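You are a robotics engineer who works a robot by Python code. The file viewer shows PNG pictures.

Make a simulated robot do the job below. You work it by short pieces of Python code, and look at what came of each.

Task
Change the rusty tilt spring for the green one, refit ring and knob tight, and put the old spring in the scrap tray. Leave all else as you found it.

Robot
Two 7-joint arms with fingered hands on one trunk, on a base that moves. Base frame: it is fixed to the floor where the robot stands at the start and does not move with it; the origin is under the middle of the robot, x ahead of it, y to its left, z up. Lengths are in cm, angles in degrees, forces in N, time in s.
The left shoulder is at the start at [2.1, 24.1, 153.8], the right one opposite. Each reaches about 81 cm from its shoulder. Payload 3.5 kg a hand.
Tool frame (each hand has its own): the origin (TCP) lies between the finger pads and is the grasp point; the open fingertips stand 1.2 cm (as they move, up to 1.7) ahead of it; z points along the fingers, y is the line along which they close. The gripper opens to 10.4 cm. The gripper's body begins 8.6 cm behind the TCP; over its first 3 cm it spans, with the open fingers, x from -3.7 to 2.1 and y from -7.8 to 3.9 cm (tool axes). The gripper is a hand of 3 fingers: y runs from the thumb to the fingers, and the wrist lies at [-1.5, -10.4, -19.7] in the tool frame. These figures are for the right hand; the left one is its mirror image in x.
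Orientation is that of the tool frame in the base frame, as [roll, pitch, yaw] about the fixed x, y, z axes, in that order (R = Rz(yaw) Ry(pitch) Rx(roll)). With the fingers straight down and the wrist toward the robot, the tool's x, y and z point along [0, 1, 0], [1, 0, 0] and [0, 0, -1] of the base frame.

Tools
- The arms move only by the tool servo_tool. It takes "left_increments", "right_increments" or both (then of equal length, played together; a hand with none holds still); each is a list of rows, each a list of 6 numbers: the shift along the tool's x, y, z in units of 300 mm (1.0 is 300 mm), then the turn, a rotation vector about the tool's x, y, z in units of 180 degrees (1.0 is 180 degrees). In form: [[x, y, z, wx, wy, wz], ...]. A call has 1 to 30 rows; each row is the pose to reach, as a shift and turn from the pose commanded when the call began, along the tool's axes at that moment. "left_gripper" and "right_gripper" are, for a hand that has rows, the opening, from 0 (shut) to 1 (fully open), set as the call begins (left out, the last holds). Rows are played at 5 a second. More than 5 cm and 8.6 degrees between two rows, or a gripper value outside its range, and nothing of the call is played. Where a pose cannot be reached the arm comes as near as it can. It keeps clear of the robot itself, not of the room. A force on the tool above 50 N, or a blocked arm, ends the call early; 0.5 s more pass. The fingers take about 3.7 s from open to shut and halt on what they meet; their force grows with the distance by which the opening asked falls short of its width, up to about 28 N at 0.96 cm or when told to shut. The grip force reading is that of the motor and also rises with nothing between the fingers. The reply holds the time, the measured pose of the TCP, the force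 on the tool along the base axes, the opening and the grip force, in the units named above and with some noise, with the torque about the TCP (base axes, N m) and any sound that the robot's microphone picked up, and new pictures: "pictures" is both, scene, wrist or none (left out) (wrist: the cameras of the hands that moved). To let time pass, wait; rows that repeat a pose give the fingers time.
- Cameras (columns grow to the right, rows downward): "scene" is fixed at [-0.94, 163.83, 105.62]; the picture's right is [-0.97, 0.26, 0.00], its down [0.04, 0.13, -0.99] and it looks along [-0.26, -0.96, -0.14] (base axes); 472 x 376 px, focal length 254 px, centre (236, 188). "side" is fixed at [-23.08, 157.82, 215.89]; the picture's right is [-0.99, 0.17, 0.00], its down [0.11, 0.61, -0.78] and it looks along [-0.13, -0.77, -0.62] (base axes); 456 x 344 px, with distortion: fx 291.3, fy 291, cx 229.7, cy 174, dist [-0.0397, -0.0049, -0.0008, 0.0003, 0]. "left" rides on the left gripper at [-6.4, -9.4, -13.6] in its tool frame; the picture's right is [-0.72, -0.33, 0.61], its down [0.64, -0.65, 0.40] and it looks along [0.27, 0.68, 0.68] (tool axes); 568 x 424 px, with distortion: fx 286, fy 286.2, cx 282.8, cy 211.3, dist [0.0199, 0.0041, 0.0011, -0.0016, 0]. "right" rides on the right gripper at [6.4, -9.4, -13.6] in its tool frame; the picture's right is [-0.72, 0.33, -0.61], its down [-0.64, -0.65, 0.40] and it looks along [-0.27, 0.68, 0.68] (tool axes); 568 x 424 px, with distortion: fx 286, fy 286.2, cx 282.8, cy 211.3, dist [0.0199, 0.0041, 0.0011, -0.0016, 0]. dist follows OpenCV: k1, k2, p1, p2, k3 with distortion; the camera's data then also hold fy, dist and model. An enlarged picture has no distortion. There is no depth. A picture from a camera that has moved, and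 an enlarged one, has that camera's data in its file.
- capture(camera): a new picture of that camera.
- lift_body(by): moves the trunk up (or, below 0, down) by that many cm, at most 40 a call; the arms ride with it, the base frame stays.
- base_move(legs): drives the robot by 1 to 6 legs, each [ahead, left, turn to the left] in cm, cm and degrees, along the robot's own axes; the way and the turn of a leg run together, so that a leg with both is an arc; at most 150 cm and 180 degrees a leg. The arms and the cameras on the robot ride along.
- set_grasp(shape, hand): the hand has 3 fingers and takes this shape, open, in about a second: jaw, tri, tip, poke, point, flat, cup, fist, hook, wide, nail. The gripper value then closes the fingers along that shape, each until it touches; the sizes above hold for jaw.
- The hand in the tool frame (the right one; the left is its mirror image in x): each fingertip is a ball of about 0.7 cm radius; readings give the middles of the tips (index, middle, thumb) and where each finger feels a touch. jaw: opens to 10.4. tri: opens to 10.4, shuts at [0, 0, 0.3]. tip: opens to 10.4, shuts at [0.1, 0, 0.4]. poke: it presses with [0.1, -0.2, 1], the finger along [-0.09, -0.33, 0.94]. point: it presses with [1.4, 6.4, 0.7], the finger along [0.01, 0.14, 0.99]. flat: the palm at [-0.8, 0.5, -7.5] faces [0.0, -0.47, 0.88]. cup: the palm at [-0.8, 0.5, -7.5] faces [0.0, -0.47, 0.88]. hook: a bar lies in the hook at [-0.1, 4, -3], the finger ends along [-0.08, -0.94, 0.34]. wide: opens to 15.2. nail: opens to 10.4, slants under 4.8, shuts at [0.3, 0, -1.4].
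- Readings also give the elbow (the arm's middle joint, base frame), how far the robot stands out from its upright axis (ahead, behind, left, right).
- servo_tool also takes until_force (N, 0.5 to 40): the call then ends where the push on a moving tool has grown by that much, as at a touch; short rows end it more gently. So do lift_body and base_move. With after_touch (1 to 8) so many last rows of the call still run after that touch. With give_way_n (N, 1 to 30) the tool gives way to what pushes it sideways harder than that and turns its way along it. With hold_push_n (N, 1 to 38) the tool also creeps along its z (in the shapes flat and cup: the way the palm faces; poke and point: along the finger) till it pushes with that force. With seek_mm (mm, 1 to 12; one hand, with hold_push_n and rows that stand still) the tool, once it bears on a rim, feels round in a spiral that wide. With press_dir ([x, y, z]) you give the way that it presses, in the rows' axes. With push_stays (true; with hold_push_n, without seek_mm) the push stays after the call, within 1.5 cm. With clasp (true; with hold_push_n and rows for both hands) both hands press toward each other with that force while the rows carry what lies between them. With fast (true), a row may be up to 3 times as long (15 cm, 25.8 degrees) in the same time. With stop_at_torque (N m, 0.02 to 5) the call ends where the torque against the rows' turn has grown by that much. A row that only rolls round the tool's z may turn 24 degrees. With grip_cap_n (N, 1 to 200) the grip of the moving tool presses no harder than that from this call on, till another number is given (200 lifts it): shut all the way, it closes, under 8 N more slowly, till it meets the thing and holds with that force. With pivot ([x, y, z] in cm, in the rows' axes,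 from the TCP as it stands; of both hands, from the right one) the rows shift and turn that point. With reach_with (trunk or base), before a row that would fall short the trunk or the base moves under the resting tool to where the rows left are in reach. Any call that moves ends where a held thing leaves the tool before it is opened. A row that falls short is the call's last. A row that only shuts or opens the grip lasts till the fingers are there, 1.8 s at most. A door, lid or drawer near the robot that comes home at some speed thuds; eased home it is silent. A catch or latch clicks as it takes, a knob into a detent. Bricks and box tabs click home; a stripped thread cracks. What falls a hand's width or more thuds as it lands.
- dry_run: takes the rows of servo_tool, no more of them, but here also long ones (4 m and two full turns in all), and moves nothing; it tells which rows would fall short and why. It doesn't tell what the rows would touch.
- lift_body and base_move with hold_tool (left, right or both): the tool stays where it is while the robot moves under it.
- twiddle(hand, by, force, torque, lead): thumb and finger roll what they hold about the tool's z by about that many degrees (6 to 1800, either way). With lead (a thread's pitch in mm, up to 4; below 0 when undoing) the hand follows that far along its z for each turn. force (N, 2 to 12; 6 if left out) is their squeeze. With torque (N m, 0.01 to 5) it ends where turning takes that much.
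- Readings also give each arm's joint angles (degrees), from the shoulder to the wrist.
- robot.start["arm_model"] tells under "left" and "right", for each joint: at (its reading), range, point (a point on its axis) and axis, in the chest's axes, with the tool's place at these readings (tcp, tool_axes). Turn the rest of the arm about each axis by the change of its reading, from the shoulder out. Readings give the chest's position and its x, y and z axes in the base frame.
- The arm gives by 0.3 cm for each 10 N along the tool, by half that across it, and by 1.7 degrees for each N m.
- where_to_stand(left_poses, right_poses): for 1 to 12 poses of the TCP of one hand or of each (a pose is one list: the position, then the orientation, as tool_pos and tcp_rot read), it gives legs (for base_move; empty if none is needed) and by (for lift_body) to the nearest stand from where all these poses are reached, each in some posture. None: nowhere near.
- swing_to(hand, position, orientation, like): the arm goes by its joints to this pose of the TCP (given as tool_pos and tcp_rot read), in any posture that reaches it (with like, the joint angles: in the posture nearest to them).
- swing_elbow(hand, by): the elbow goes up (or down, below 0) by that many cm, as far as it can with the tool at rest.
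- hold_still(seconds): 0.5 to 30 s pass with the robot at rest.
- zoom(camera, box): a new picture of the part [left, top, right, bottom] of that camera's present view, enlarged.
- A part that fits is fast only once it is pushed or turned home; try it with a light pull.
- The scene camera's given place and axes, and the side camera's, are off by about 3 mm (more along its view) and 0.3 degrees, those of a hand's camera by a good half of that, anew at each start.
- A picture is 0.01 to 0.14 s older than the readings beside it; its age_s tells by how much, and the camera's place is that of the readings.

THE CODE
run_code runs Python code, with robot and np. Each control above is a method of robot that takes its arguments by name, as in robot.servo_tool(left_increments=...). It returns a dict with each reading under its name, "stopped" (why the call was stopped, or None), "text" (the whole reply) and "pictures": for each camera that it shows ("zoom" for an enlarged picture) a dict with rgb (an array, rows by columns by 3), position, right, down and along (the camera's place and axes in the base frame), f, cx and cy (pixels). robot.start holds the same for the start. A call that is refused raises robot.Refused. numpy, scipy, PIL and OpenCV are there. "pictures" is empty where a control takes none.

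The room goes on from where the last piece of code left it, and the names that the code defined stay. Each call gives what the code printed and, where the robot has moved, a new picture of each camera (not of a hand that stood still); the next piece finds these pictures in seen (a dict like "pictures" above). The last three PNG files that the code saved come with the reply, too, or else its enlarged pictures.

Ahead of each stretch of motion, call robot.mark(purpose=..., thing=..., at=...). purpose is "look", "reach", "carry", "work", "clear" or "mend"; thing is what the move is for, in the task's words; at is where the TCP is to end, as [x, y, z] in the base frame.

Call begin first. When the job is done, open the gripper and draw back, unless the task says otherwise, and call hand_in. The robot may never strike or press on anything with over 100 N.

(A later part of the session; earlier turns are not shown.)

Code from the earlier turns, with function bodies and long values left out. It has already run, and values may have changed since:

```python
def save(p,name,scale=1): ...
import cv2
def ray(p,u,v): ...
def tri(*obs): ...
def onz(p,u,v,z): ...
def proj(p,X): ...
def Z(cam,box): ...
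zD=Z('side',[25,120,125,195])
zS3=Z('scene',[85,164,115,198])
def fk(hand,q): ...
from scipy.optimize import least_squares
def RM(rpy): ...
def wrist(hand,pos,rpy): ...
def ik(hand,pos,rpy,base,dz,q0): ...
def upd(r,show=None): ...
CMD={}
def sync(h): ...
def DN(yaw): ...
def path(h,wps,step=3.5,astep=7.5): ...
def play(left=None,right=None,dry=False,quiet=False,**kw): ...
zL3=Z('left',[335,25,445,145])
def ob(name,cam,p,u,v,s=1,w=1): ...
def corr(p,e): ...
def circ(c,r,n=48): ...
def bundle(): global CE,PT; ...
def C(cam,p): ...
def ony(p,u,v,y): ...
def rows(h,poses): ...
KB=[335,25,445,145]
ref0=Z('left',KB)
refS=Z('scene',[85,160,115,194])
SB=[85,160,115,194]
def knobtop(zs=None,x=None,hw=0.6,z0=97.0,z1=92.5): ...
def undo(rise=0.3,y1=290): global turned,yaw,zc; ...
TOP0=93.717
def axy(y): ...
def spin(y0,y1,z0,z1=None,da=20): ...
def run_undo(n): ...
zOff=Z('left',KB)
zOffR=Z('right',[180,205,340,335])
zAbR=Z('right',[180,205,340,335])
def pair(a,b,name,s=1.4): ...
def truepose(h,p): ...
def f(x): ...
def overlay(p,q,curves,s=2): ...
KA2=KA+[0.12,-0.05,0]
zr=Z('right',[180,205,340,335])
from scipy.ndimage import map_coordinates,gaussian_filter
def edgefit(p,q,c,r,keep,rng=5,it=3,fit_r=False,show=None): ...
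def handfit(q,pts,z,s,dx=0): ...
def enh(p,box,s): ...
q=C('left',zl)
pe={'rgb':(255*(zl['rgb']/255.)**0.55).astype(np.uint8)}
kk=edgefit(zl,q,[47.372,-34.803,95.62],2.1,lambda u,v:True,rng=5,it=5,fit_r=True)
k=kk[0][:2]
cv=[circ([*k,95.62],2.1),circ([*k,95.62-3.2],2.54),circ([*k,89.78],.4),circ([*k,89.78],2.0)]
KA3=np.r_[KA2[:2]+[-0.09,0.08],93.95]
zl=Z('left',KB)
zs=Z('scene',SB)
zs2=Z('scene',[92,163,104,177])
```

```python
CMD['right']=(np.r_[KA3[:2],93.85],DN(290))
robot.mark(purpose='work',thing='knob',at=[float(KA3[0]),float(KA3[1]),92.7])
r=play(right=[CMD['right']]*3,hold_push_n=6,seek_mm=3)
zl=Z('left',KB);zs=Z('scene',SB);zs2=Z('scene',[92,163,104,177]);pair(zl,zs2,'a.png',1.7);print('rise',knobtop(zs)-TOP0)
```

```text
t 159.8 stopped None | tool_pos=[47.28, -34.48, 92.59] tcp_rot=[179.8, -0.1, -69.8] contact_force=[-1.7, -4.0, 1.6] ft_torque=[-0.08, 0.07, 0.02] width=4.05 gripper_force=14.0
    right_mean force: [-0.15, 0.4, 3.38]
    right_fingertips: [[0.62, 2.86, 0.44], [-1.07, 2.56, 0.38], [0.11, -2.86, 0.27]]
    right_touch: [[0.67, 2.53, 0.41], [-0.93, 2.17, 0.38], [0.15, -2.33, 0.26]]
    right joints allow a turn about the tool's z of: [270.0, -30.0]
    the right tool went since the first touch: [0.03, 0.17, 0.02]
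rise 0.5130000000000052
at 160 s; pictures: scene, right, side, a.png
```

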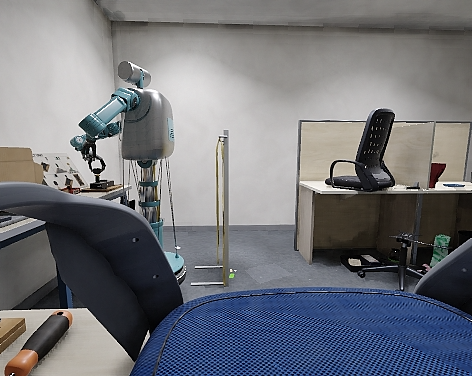

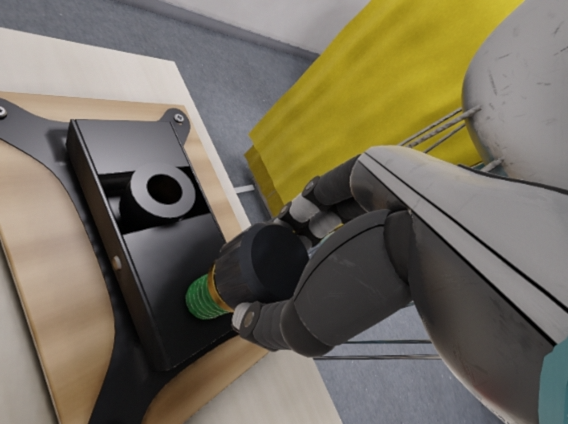

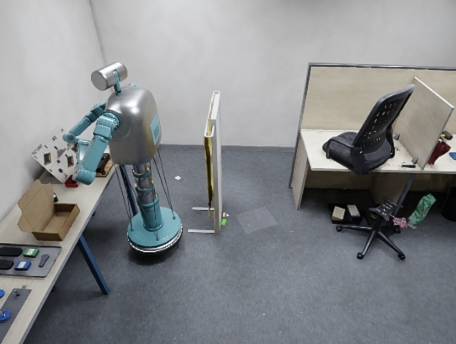

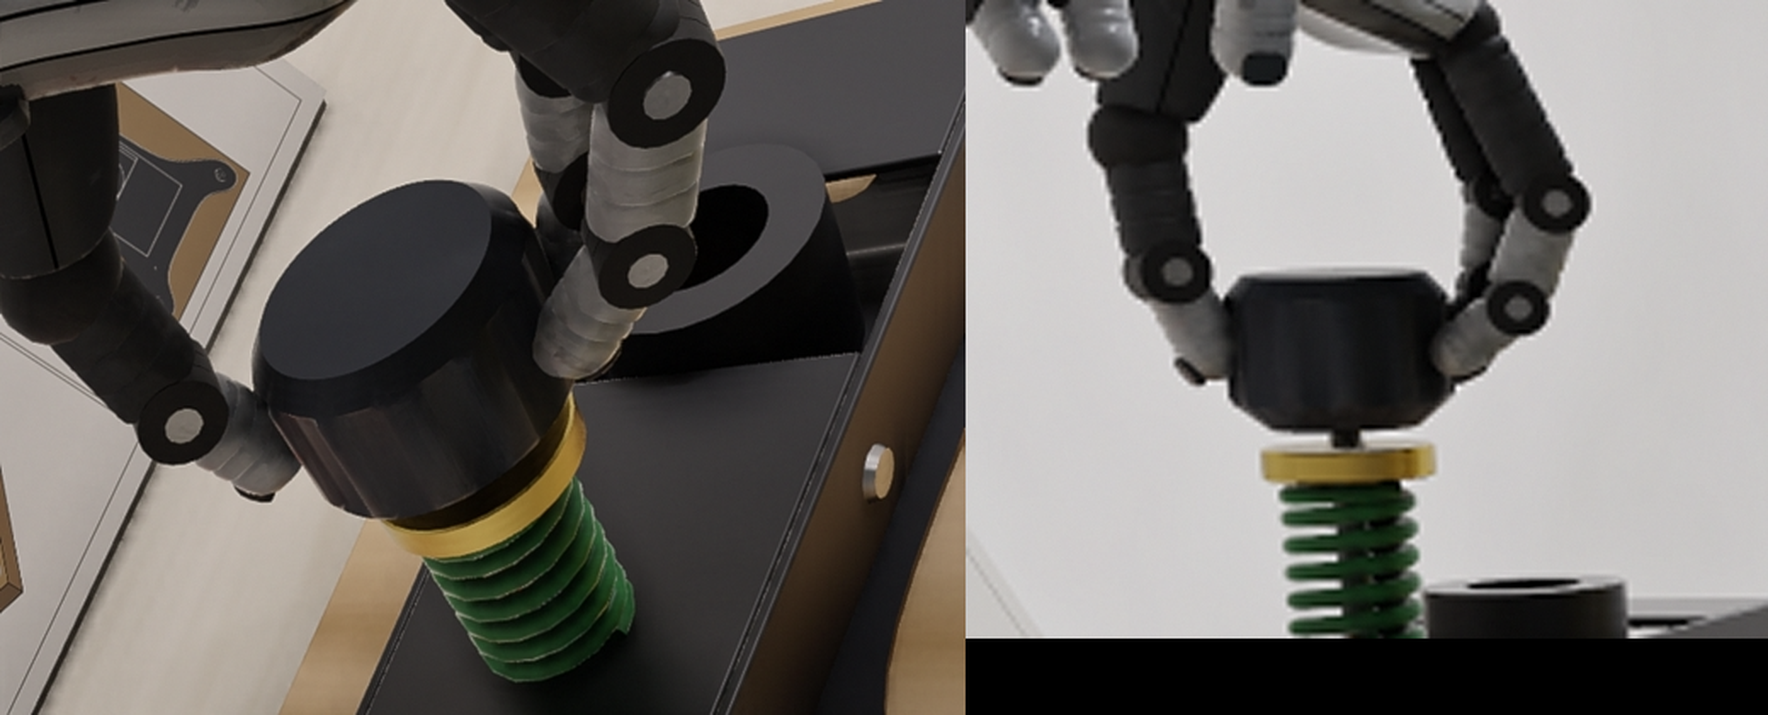

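```python
CMD['right']=(np.array([47.46,-34.40,92.62]),DN(290))
AXc=np.array([47.45,-34.76])
def axy(y): return AXc-(DN(y)@[0.17,0.02,0])[:2]
robot.mark(purpose='work',thing='knob',at=[47.33,-34.88,92.45])
pr=[(np.r_[axy(284),92.56],DN(284))]+spin(284,50,92.56,92.44,da=15)
r=play(right=pr,stop_at_torque=0.3)
zl=Z('left',KB);zs=Z('scene',SB);zs2=Z('scene',[92,163,104,177]);pair(zl,zs2,'a.png',1.7);print('rise',knobtop(zs,x=47.0,hw=0.3)-TOP0)
```

```text
t 163.5 stopped None | tool_pos=[47.32, -34.89, 92.35] tcp_rot=[179.8, -0.5, 50.1] contact_force=[-3.8, -6.6, 3.5] ft_torque=[-0.01, -0.01, 0.03] width=4.05 gripper_force=13.8
    right_fingertips: [[0.62, 2.86, 0.44], [-1.07, 2.56, 0.38], [-0.25, -2.9, 0.3]]
    right_touch: [[0.67, 2.47, 0.38], [-0.9, 2.26, 0.47], [-0.11, -2.41, 0.33]]
    right joints allow a turn about the tool's z of: [30.0, -270.0]
rise 0.42900000000000205
at 163 s; pictures: scene, right, side, a.png
```

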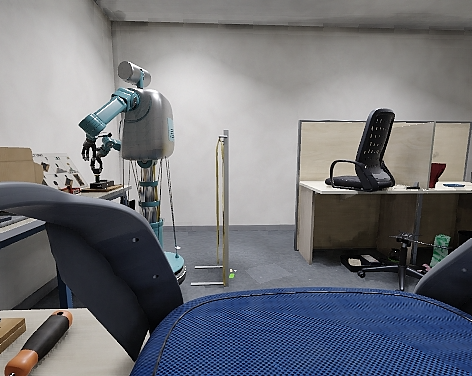

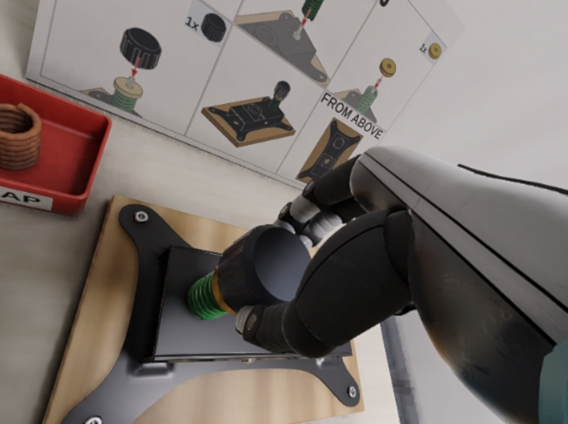

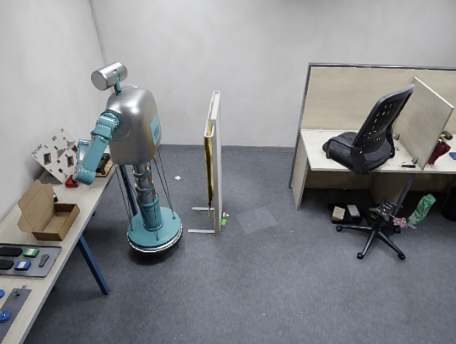

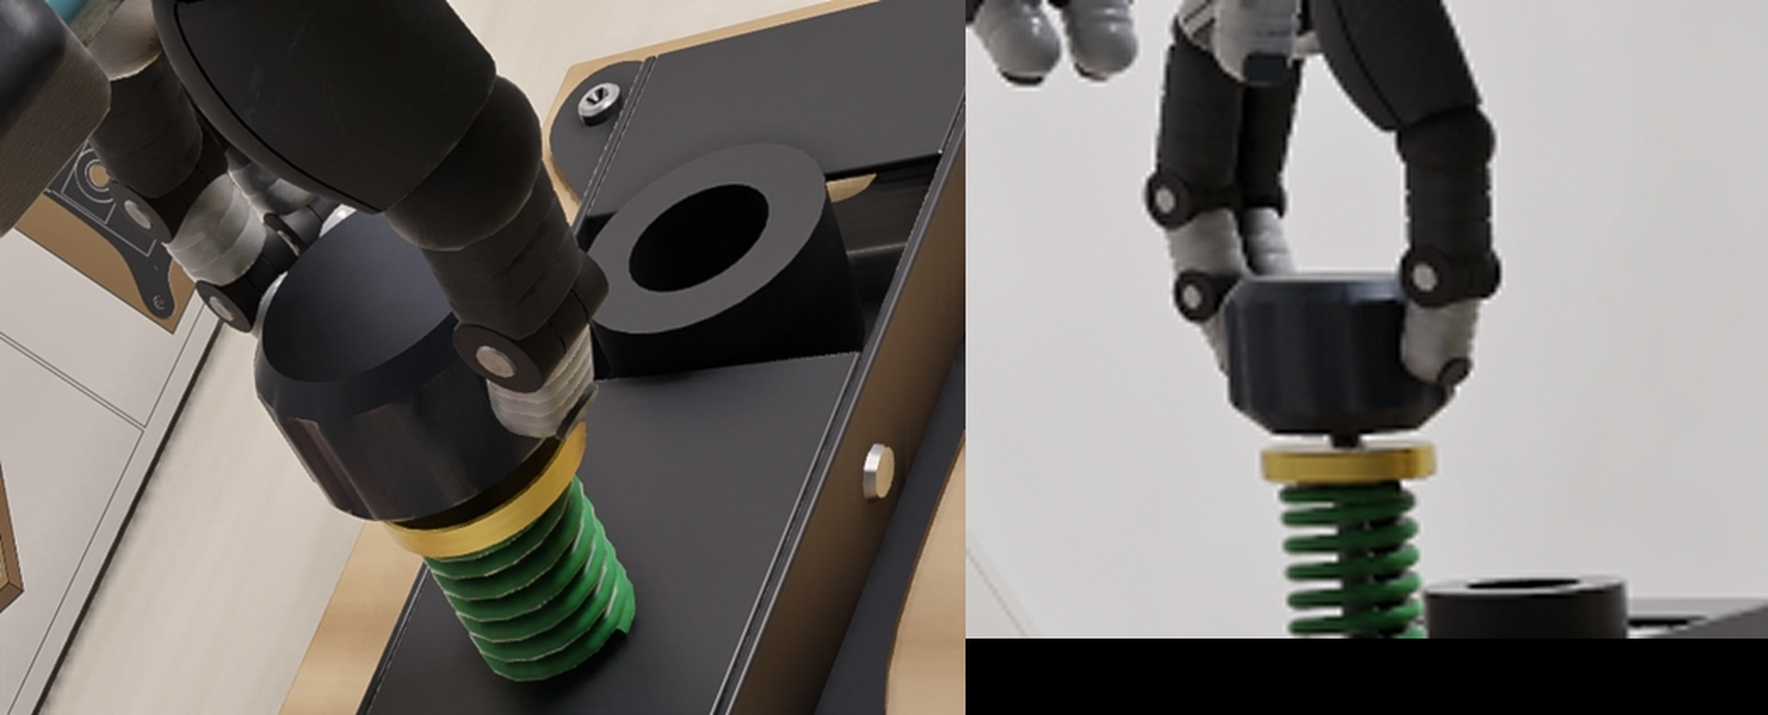

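```python
AXc=AXc+[-0.09,-0.13]
def axy(y): return AXc-(DN(y)@[0.2,0.02,0])[:2]
yaw=50;rise=0.429;back=240
def doup(tq=0.25,da=18):
    global yaw,rise,back
    zc=92.15+rise
    robot.mark(purpose='work',thing='knob',at=[*map(float,axy(50)),float(zc-0.1)])
    play(right=[CMD['right']]+spin(yaw,290,CMD['right'][0][2],zc,da=22),right_gripper=0.61,quiet=True)
    r=play(right=[CMD['right']],right_gripper=0.36,quiet=True)
    print('grip',r['time'],r['right_width'],r['right_gripper_force'],r['right_contact_force'],r.get('right_touch'))
    r=play(right=spin(290,50,zc,zc-0.11,da=da),stop_at_torque=tq)
    yaw=r['right_tcp_rot'][2]%360 if r['stopped'] else 50
    back+=290-yaw
    rise=knobtop(x=47.0,hw=0.3)-TOP0;print('turned back',back,'rise',round(rise,3))
    return r
for i in range(3):
    r=doup()
    if r['stopped'] or np.linalg.norm(r['right_contact_force'])>9: break
zl=Z('left',KB);zs2=Z('scene',[92,163,104,177]);pair(zl,zs2,'a.png',1.7)
```

```text
Traceback (most recent call last):
  File "code50", line 18, in <module>
    r=doup()
  File "code50", line 9, in doup
    play(right=[CMD['right']]+spin(yaw,290,CMD['right'][0][2],zc,da=22),right_gripper=0.61,quiet=True)
    ~~~~^^^^^^^^^^^^^^^^^^^^^^^^^^^^^^^^^^^^^^^^^^^^^^^^^^^^^^^^^^^^^^^^^^^^^^^^^^^^^^^^^^^^^^^^^^^^^^
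  File "code10", line 30, in play
    r=robot.servo_tool(**a,**kw)
Refused: row 2 steps farther than a row can; nothing moved
at 163 s; pictures: scene, side
```

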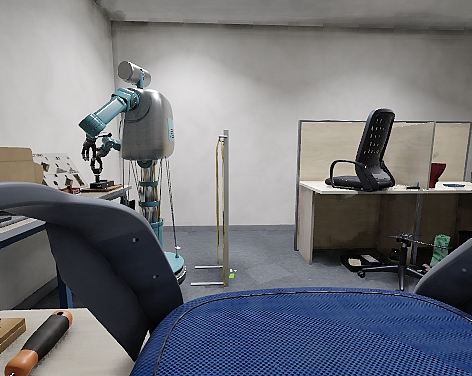

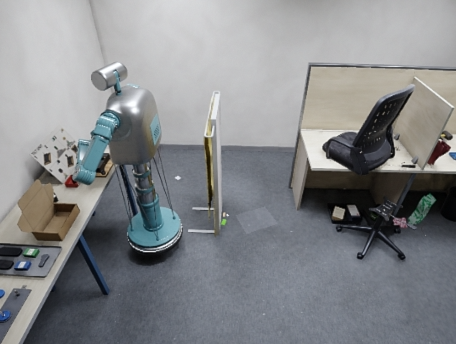

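```python
def doup(tq=0.25,da=18,grip=0.36,y0=290,**kw):
    global yaw,rise,back
    zc=92.15+rise
    robot.mark(purpose='work',thing='knob',at=[*map(float,axy(50)),float(zc-0.1)])
    sp=spin(yaw,y0,CMD['right'][0][2],zc,da=22);d=np.r_[CMD['right'][0][:2]-axy(yaw),0];n=len(sp)
    sp=[(p+d*(1-(i+1)/n),R) for i,(p,R) in enumerate(sp)]
    play(right=[CMD['right']]+sp,right_gripper=0.61,quiet=True)
    r=play(right=[CMD['right']],right_gripper=grip,quiet=True,**kw)
    print('grip',r['time'],r['right_width'],r['right_gripper_force'],r['right_contact_force'],r.get('right_touch'))
    r=play(right=spin(y0,50,zc,zc-0.11,da=da),stop_at_torque=tq)
    yaw=r['right_tcp_rot'][2]%360 if r['stopped'] else 50
    back+=y0-yaw
    rise=knobtop(x=47.0,hw=0.3)-TOP0;print('turned back',back,'rise',round(rise,3))
    return r
for i in range(3):
    r=doup()
    if r['stopped'] or np.linalg.norm(r['right_contact_force'])>9: break
zl=Z('left',KB);zs2=Z('scene',[92,163,104,177]);pair(zl,zs2,'a.png',1.7)
```

```text
grip 170.0 4.05 13.0 [-0.3, 0.4, -0.8] [[0.61, 2.52, 0.43], [-0.91, 2.09, 0.35], [0.0, -2.59, 0.28]]
t 173.3 stopped None | tool_pos=[47.04, -34.88, 92.3] tcp_rot=[180.0, -0.2, 50.0] contact_force=[-0.6, -4.0, 1.3] ft_torque=[-0.01, 0.05, 0.03] width=4.08 gripper_force=10.4
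    right_fingertips: [[0.64, 3.06, 0.39], [-1.15, 2.61, 0.36], [-0.01, -2.84, 0.23]]
    right_touch: [[0.59, 2.5, 0.4], [-0.91, 2.2, 0.43], [-0.02, -2.36, 0.28]]
    right joints allow a turn about the tool's z of: [30.0, -270.0]
turned back 480 rise 0.38
grip 179.2 4.4 13.9 [2.3, 0.3, 0.4] [[0.61, 2.59, 0.45], [-0.88, 2.27, 0.31], [0.03, -2.41, 0.33]]
t 182.5 stopped None | tool_pos=[47.13, -34.95, 92.31] tcp_rot=[-180.0, -0.1, 50.1] contact_force=[-0.5, -2.1, -0.1] ft_torque=[-0.01, 0.0, 0.01] width=4.11 gripper_force=11.9
    right_fingertips: [[0.66, 2.88, 0.39], [-1.19, 2.76, 0.4], [0.04, -2.9, 0.33]]
    right_touch: [[0.56, 2.5, 0.41], [-0.86, 2.17, 0.34], [-0.02, -2.38, 0.3]]
    right joints allow a turn about the tool's z of: [30.0, -270.0]
turned back 720 rise 0.266
grip 187.7 4.33 13.6 [0.9, 1.4, 0.2] [[0.55, 2.52, 0.46], [-0.82, 2.18, 0.27], [-0.08, -2.31, 0.3]]
t 190.9 stopped None | tool_pos=[47.12, -34.87, 92.09] tcp_rot=[179.8, -0.4, 50.1] contact_force=[-1.2, -2.8, 0.3] ft_torque=[-0.03, -0.02, 0.01] width=4.31 gripper_force=14.0
    right_fingertips: [[0.59, 3.05, 0.4], [-1.08, 2.78, 0.34], [0.03, -2.77, 0.31]]
    right_touch: [[0.49, 2.65, 0.37], [-0.94, 2.25, 0.34], [0.0, -2.3, 0.32]]
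    right joints allow a turn about the tool's z of: [30.0, -270.0]
turned back 960 rise 0.166
at 191 s; pictures: scene, side, a.png
```

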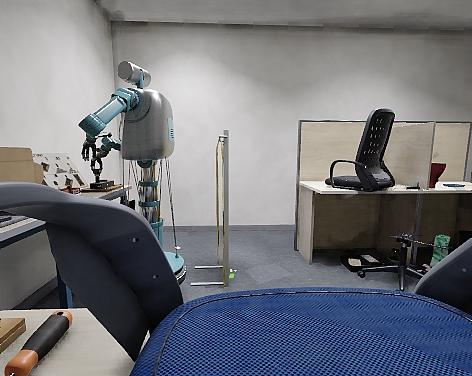

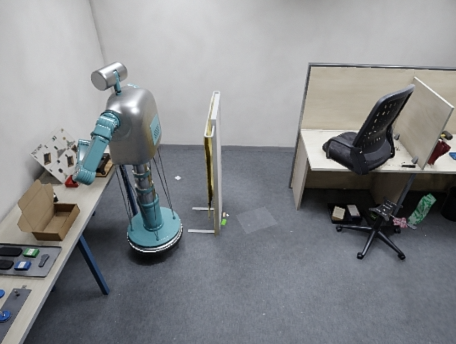

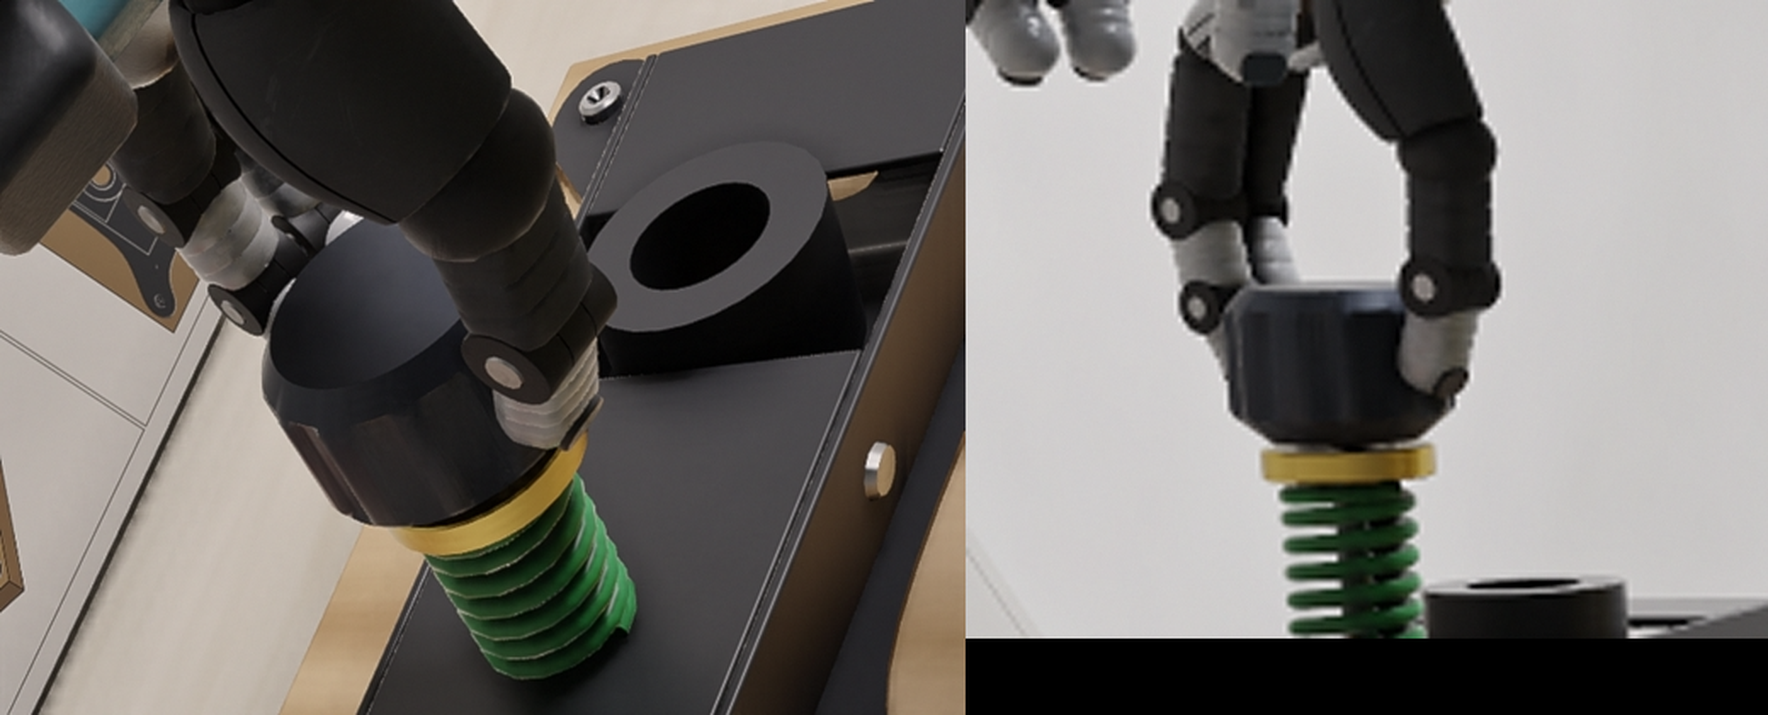

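```python
r=doup(y0=305)
if not r['stopped']:
    r=doup(tq=0.2,da=10,grip=0.3,y0=305,grip_cap_n=25)
zl=Z('left',KB);zs2=Z('scene',[92,163,104,177]);pair(zl,zs2,'a.png',1.7)
```

```text
grip 196.1 4.4 13.9 [0.0, 0.4, -0.2] [[0.5, 2.72, 0.38], [-0.73, 2.48, 0.3], [0.09, -2.37, 0.38]]
t 199.8 stopped None | tool_pos=[47.26, -34.93, 91.97] tcp_rot=[-179.9, -0.1, 49.7] contact_force=[-4.6, -2.9, 3.4] ft_torque=[0.01, 0.07, -0.01] width=4.34 gripper_force=13.4
    right_fingertips: [[0.6, 3.01, 0.42], [-1.11, 2.78, 0.35], [0.08, -2.91, 0.33]]
    right_touch: [[0.49, 2.49, 0.44], [-0.83, 2.32, 0.29], [0.08, -2.48, 0.32]]
    right joints allow a turn about the tool's z of: [30.0, -270.0]
turned back 1215 rise 0.128
grip 206.2 3.96 25.1 [0.3, 0.9, 0.1] [[0.73, 2.51, 0.35], [-0.97, 2.03, 0.28], [0.01, -2.42, 0.29]]
t 212.0 stopped None | tool_pos=[47.16, -34.94, 92.02] tcp_rot=[-179.8, -0.1, 49.9] contact_force=[0.1, -3.8, 2.0] ft_torque=[-0.01, 0.01, 0.06] width=3.9 gripper_force=22.1
    right_fingertips: [[0.56, 2.88, 0.4], [-1.12, 2.69, 0.3], [0.11, -2.93, 0.24]]
    right_touch: [[0.49, 2.56, 0.44], [-0.92, 2.12, 0.25], [0.1, -2.37, 0.28]]
    right joints allow a turn about the tool's z of: [30.0, -270.0]
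turned back 1470 rise 0.021
at 212 s; pictures: scene, right, side, a.png
```

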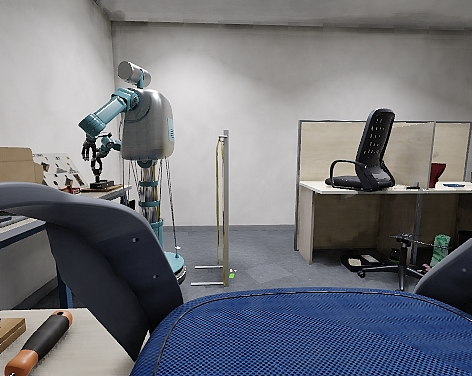

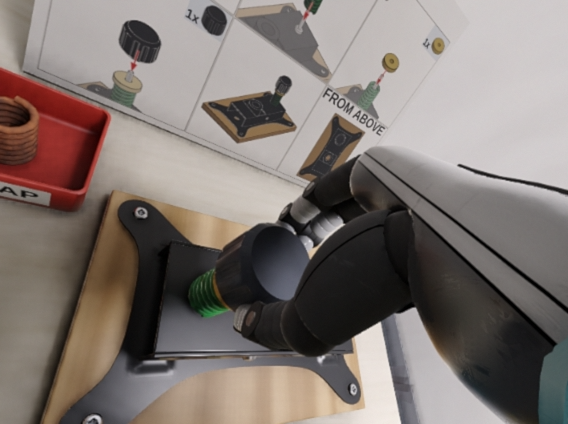

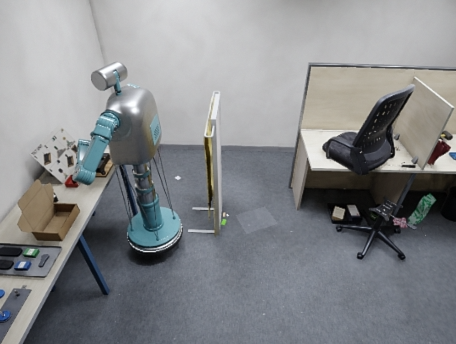

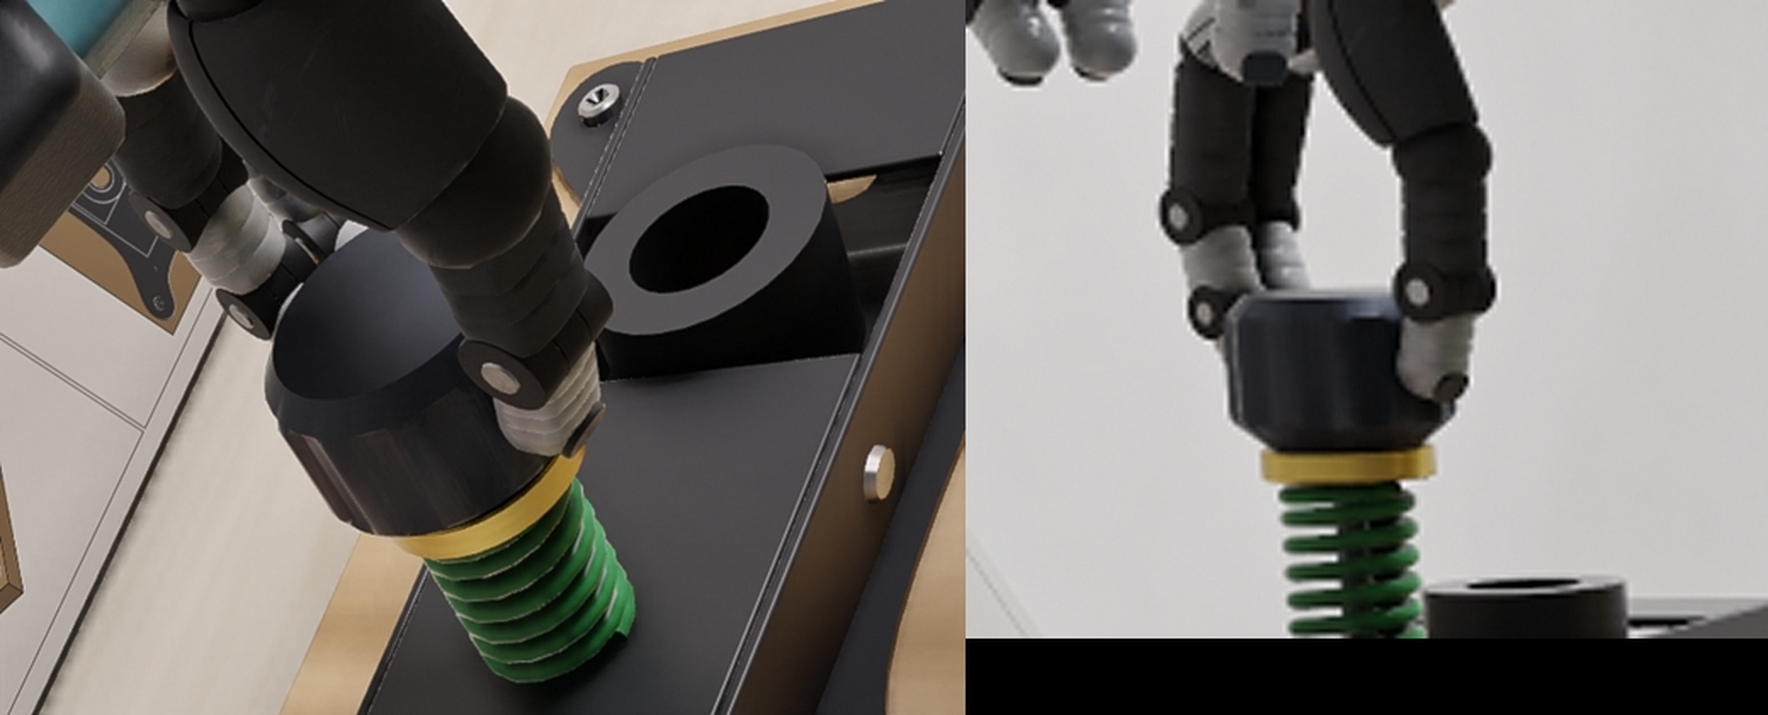

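```python
zc=CMD['right'][0][2]
pr=spin(50,26,zc,zc,da=4)
d=play(right=pr,dry=True)
if 'every row' in d['text']:
    r=play(right=pr+[pr[-1]]*2,stop_at_torque=0.25)
zl=Z('left',KB);pair(ref0,zl,'a.png',1.7);print(knobtop(x=47.0,hw=0.3)-TOP0,knobtop(refS,x=47.0,hw=0.3)-TOP0)
```

```text
6 rows: every row is in reach
right fingertips at the last pose, as now bent (base frame): [[48.9, -37.0, 91.6], [47.3, -37.5, 91.7], [45.9, -32.1, 91.7]]
t 213.8 stopped None | tool_pos=[47.1, -34.87, 92.04] tcp_rot=[180.0, 0.0, 26.1] contact_force=[-0.4, -3.4, 0.1] ft_torque=[-0.04, 0.02, 0.17] width=3.9 gripper_force=21.3
    right_mean force: [-1.16, -3.02, 0.48]
    right_fingertips: [[0.54, 2.88, 0.33], [-1.12, 2.69, 0.3], [-0.19, -2.9, 0.28]]
    right_touch: [[0.59, 2.42, 0.41], [-0.89, 2.21, 0.27], [-0.02, -2.44, 0.27]]
    right joints allow a turn about the tool's z of: [10.0, -300.0]
-0.23699999999999477 0.02599999999999625
at 214 s; pictures: scene, right, side, a.png
```

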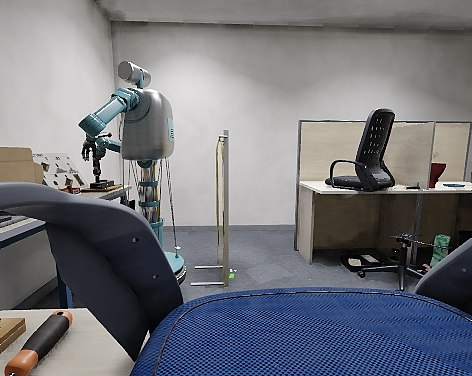

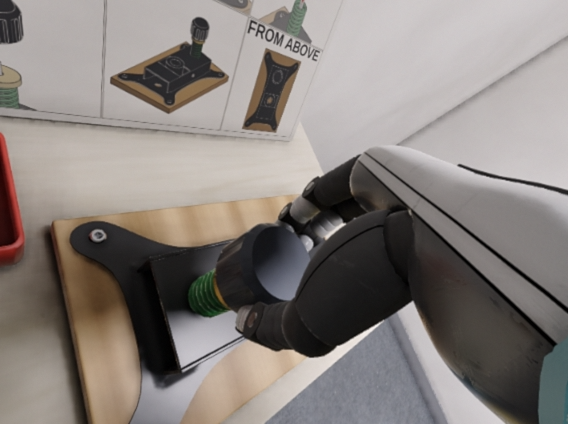

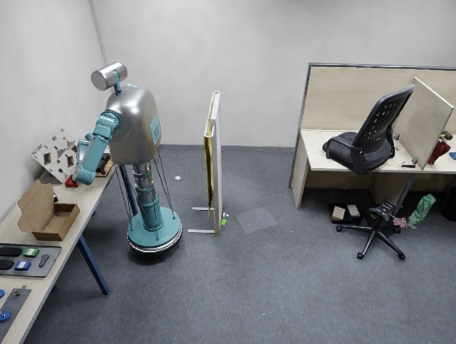

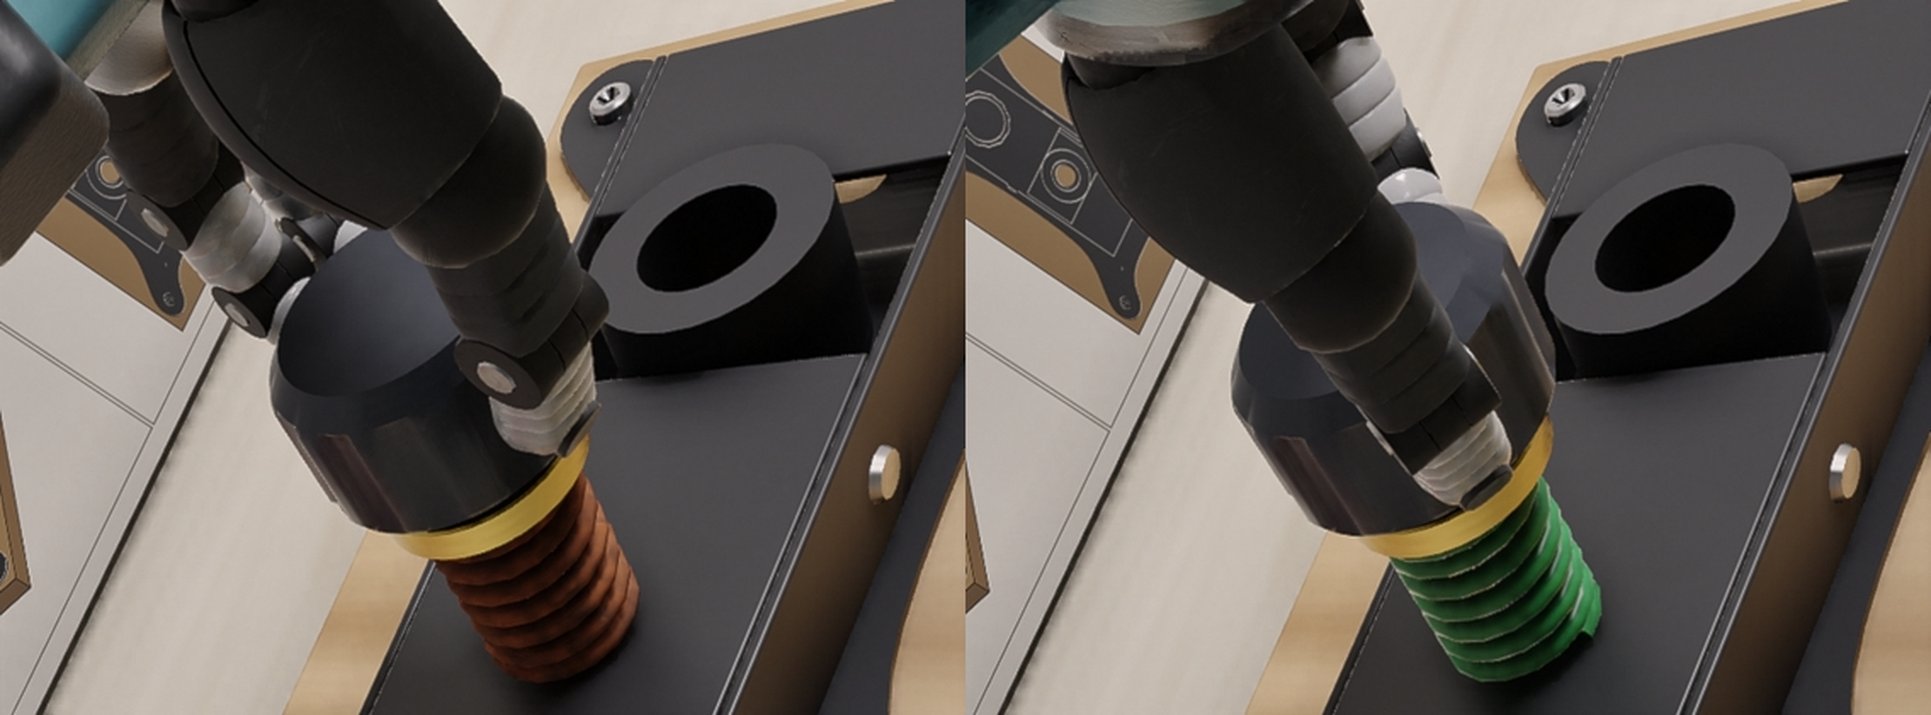

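```python
zc=92.15
robot.mark(purpose='work',thing='knob',at=[*map(float,axy(100)),zc])
play(right=[CMD['right']]+spin(26,130,CMD['right'][0][2],zc,da=21),right_gripper=0.61,quiet=True)
r=play(right=[CMD['right']],right_gripper=0.28,grip_cap_n=27)
zt0=Z('left',KB)
r=play(right=spin(130,55,zc,zc-0.03,da=3),stop_at_torque=0.45)
zl=Z('left',KB);pair(zt0,zl,'a.png',1.7)
```

```text
t 217.9 stopped None | tool_pos=[47.46, -34.77, 92.0] tcp_rot=[179.8, 0.3, 130.2] contact_force=[-2.1, 0.7, -0.4] ft_torque=[0.0, 0.04, 0.04] width=3.94 gripper_force=27.0
    right_mean force: [-0.64, 0.04, 0.1]
    right_fingertips: [[0.6, 2.84, 0.36], [-1.16, 2.79, 0.37], [0.0, -3.0, 0.35]]
    right_touch: [[0.53, 2.52, 0.36], [-1.07, 2.24, 0.44], [-0.1, -2.5, 0.28]]
    right joints allow a turn about the tool's z of: [110.0, -190.0]
t 222.6 stopped stopped in row 11 (right hand): the torque grew by the amount asked; the commanded pose is now the measured one | tool_pos=[47.45, -34.74, 92.04] tcp_rot=[179.8, 0.0, 100.1] contact_force=[0.8, -0.5, -0.2] ft_torque=[-0.02, 0.06, 0.42] width=3.73 gripper_force=24.6
    right_fingertips: [[0.69, 2.84, 0.42], [-1.21, 2.68, 0.4], [0.01, -2.79, 0.32]]
    right_touch: [[0.51, 2.51, 0.4], [-0.86, 2.4, 0.41], [-0.1, -2.52, 0.32]]
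    right joints allow a turn about the tool's z of: [80.0, -220.0]
    stopped in row 11 (right hand): the torque grew by the amount asked; the commanded pose is now the measured one
at 223 s; pictures: scene, right, side, a.png
```

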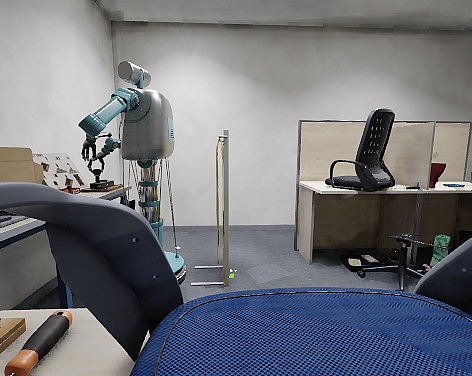

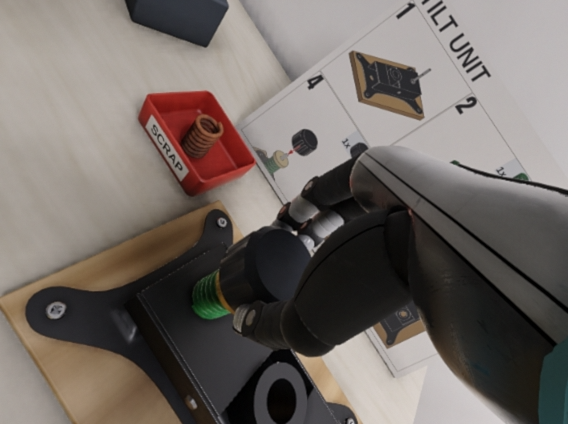

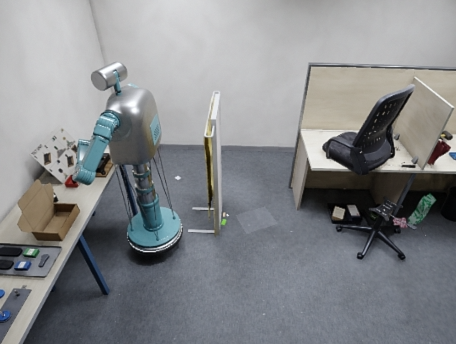

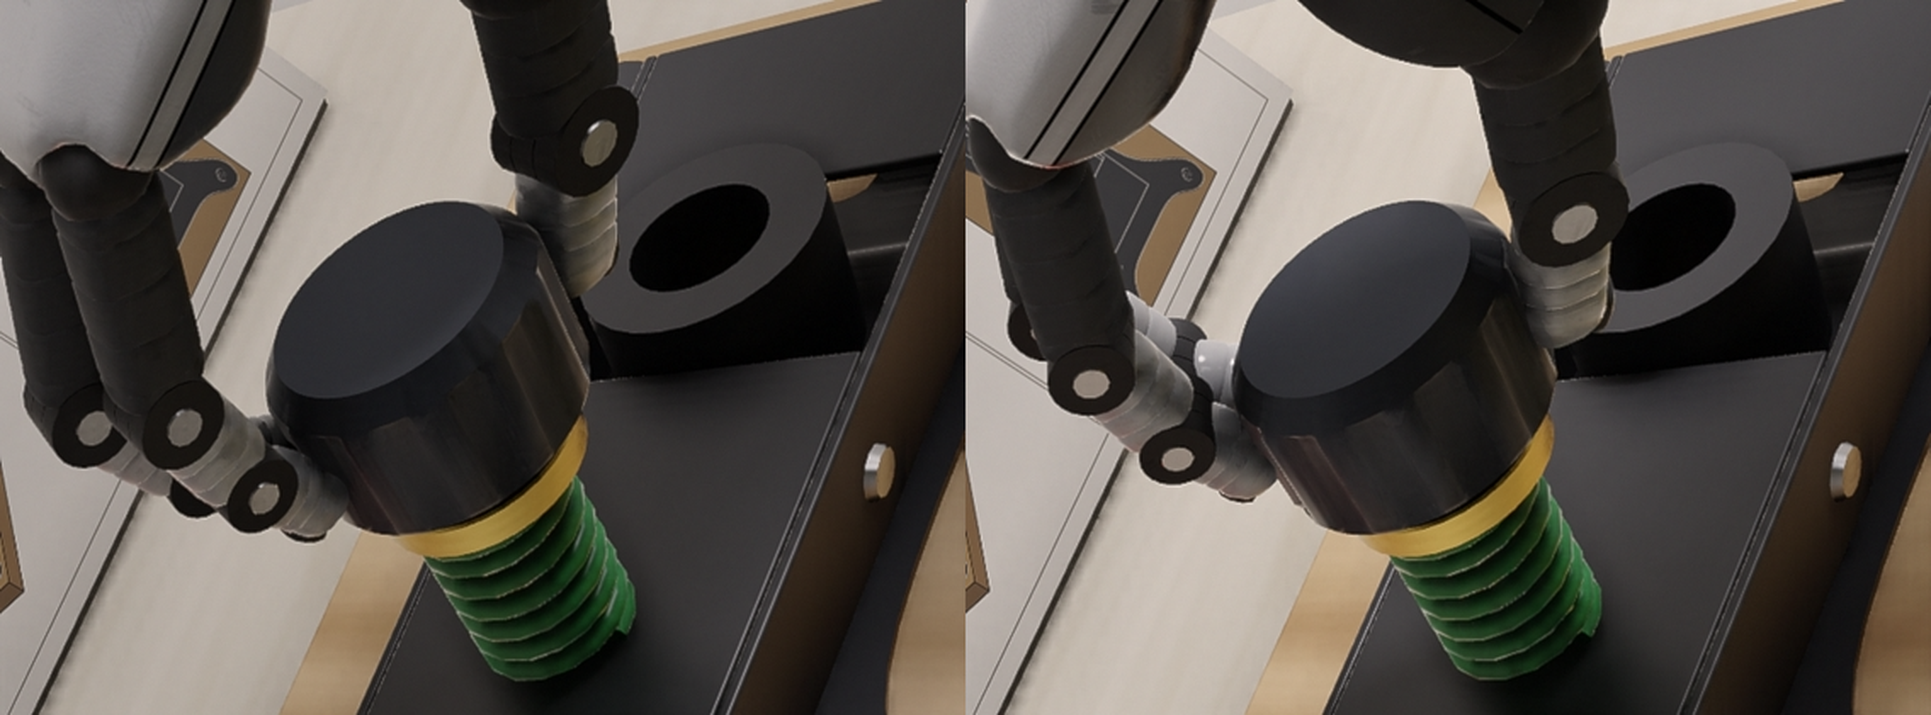

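```python
p=CMD['right'][0];END=np.array([39,-42,104.])
robot.mark(purpose='clear',thing='knob',at=END.tolist())
r=play(right=[CMD['right']],right_gripper=0.62,quiet=True)
pr=path('right',[(p+[0,0,5],None,1.7),(END,90)],step=3)
r=play(left=[CMD['left']],right=pr,right_gripper=1.0,left_gripper=1.0)
zs=Z('scene',[85,164,115,198]);pair(zS3,zs,'a.png',1.7)
zl=Z('left',[270,20,568,280]);save(zl,'b.png',2)
zd=Z('side',[25,120,125,195]);pair(zD,zd,'c.png',1.7)
print(knobtop()-TOP0)
```

```text
t 225.8 stopped None | tool_pos=[45.06, -11.92, 100.97] tcp_rot=[-179.9, 0.0, 44.8] contact_force=[0.5, 0.4, 0.1] ft_torque=[0.02, -0.01, 0.01] width=9.55 gripper_force=0.0
    left_fingertips: [[-0.7, 5.89, 0.31], [1.14, 5.85, 0.37], [0.02, -5.92, 0.25]]
    left joints allow a turn about the tool's z of: [270.0, -70.0]
t 225.8 stopped None | tool_pos=[40.2, -40.61, 102.7] tcp_rot=[180.0, -0.1, 90.8] contact_force=[0.0, 0.5, 0.4] ft_torque=[-0.03, 0.0, 0.04] width=9.83 gripper_force=0.1
    right_fingertips: [[0.58, 5.81, 0.27], [-1.16, 5.92, 0.4], [-0.04, -5.98, 0.12]]
    right hand out of reach, approached as far as the arm can: row 8 (row 8: joint 4 at its end (1 is at the shoulder); short by 2.3 cm and 2.0 degrees)
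    right joints allow a turn about the tool's z of: [30.0, -260.0]
0.02400000000000091
at 228 s; pictures: scene, right, left, side, a.png, b.png, c.png
```

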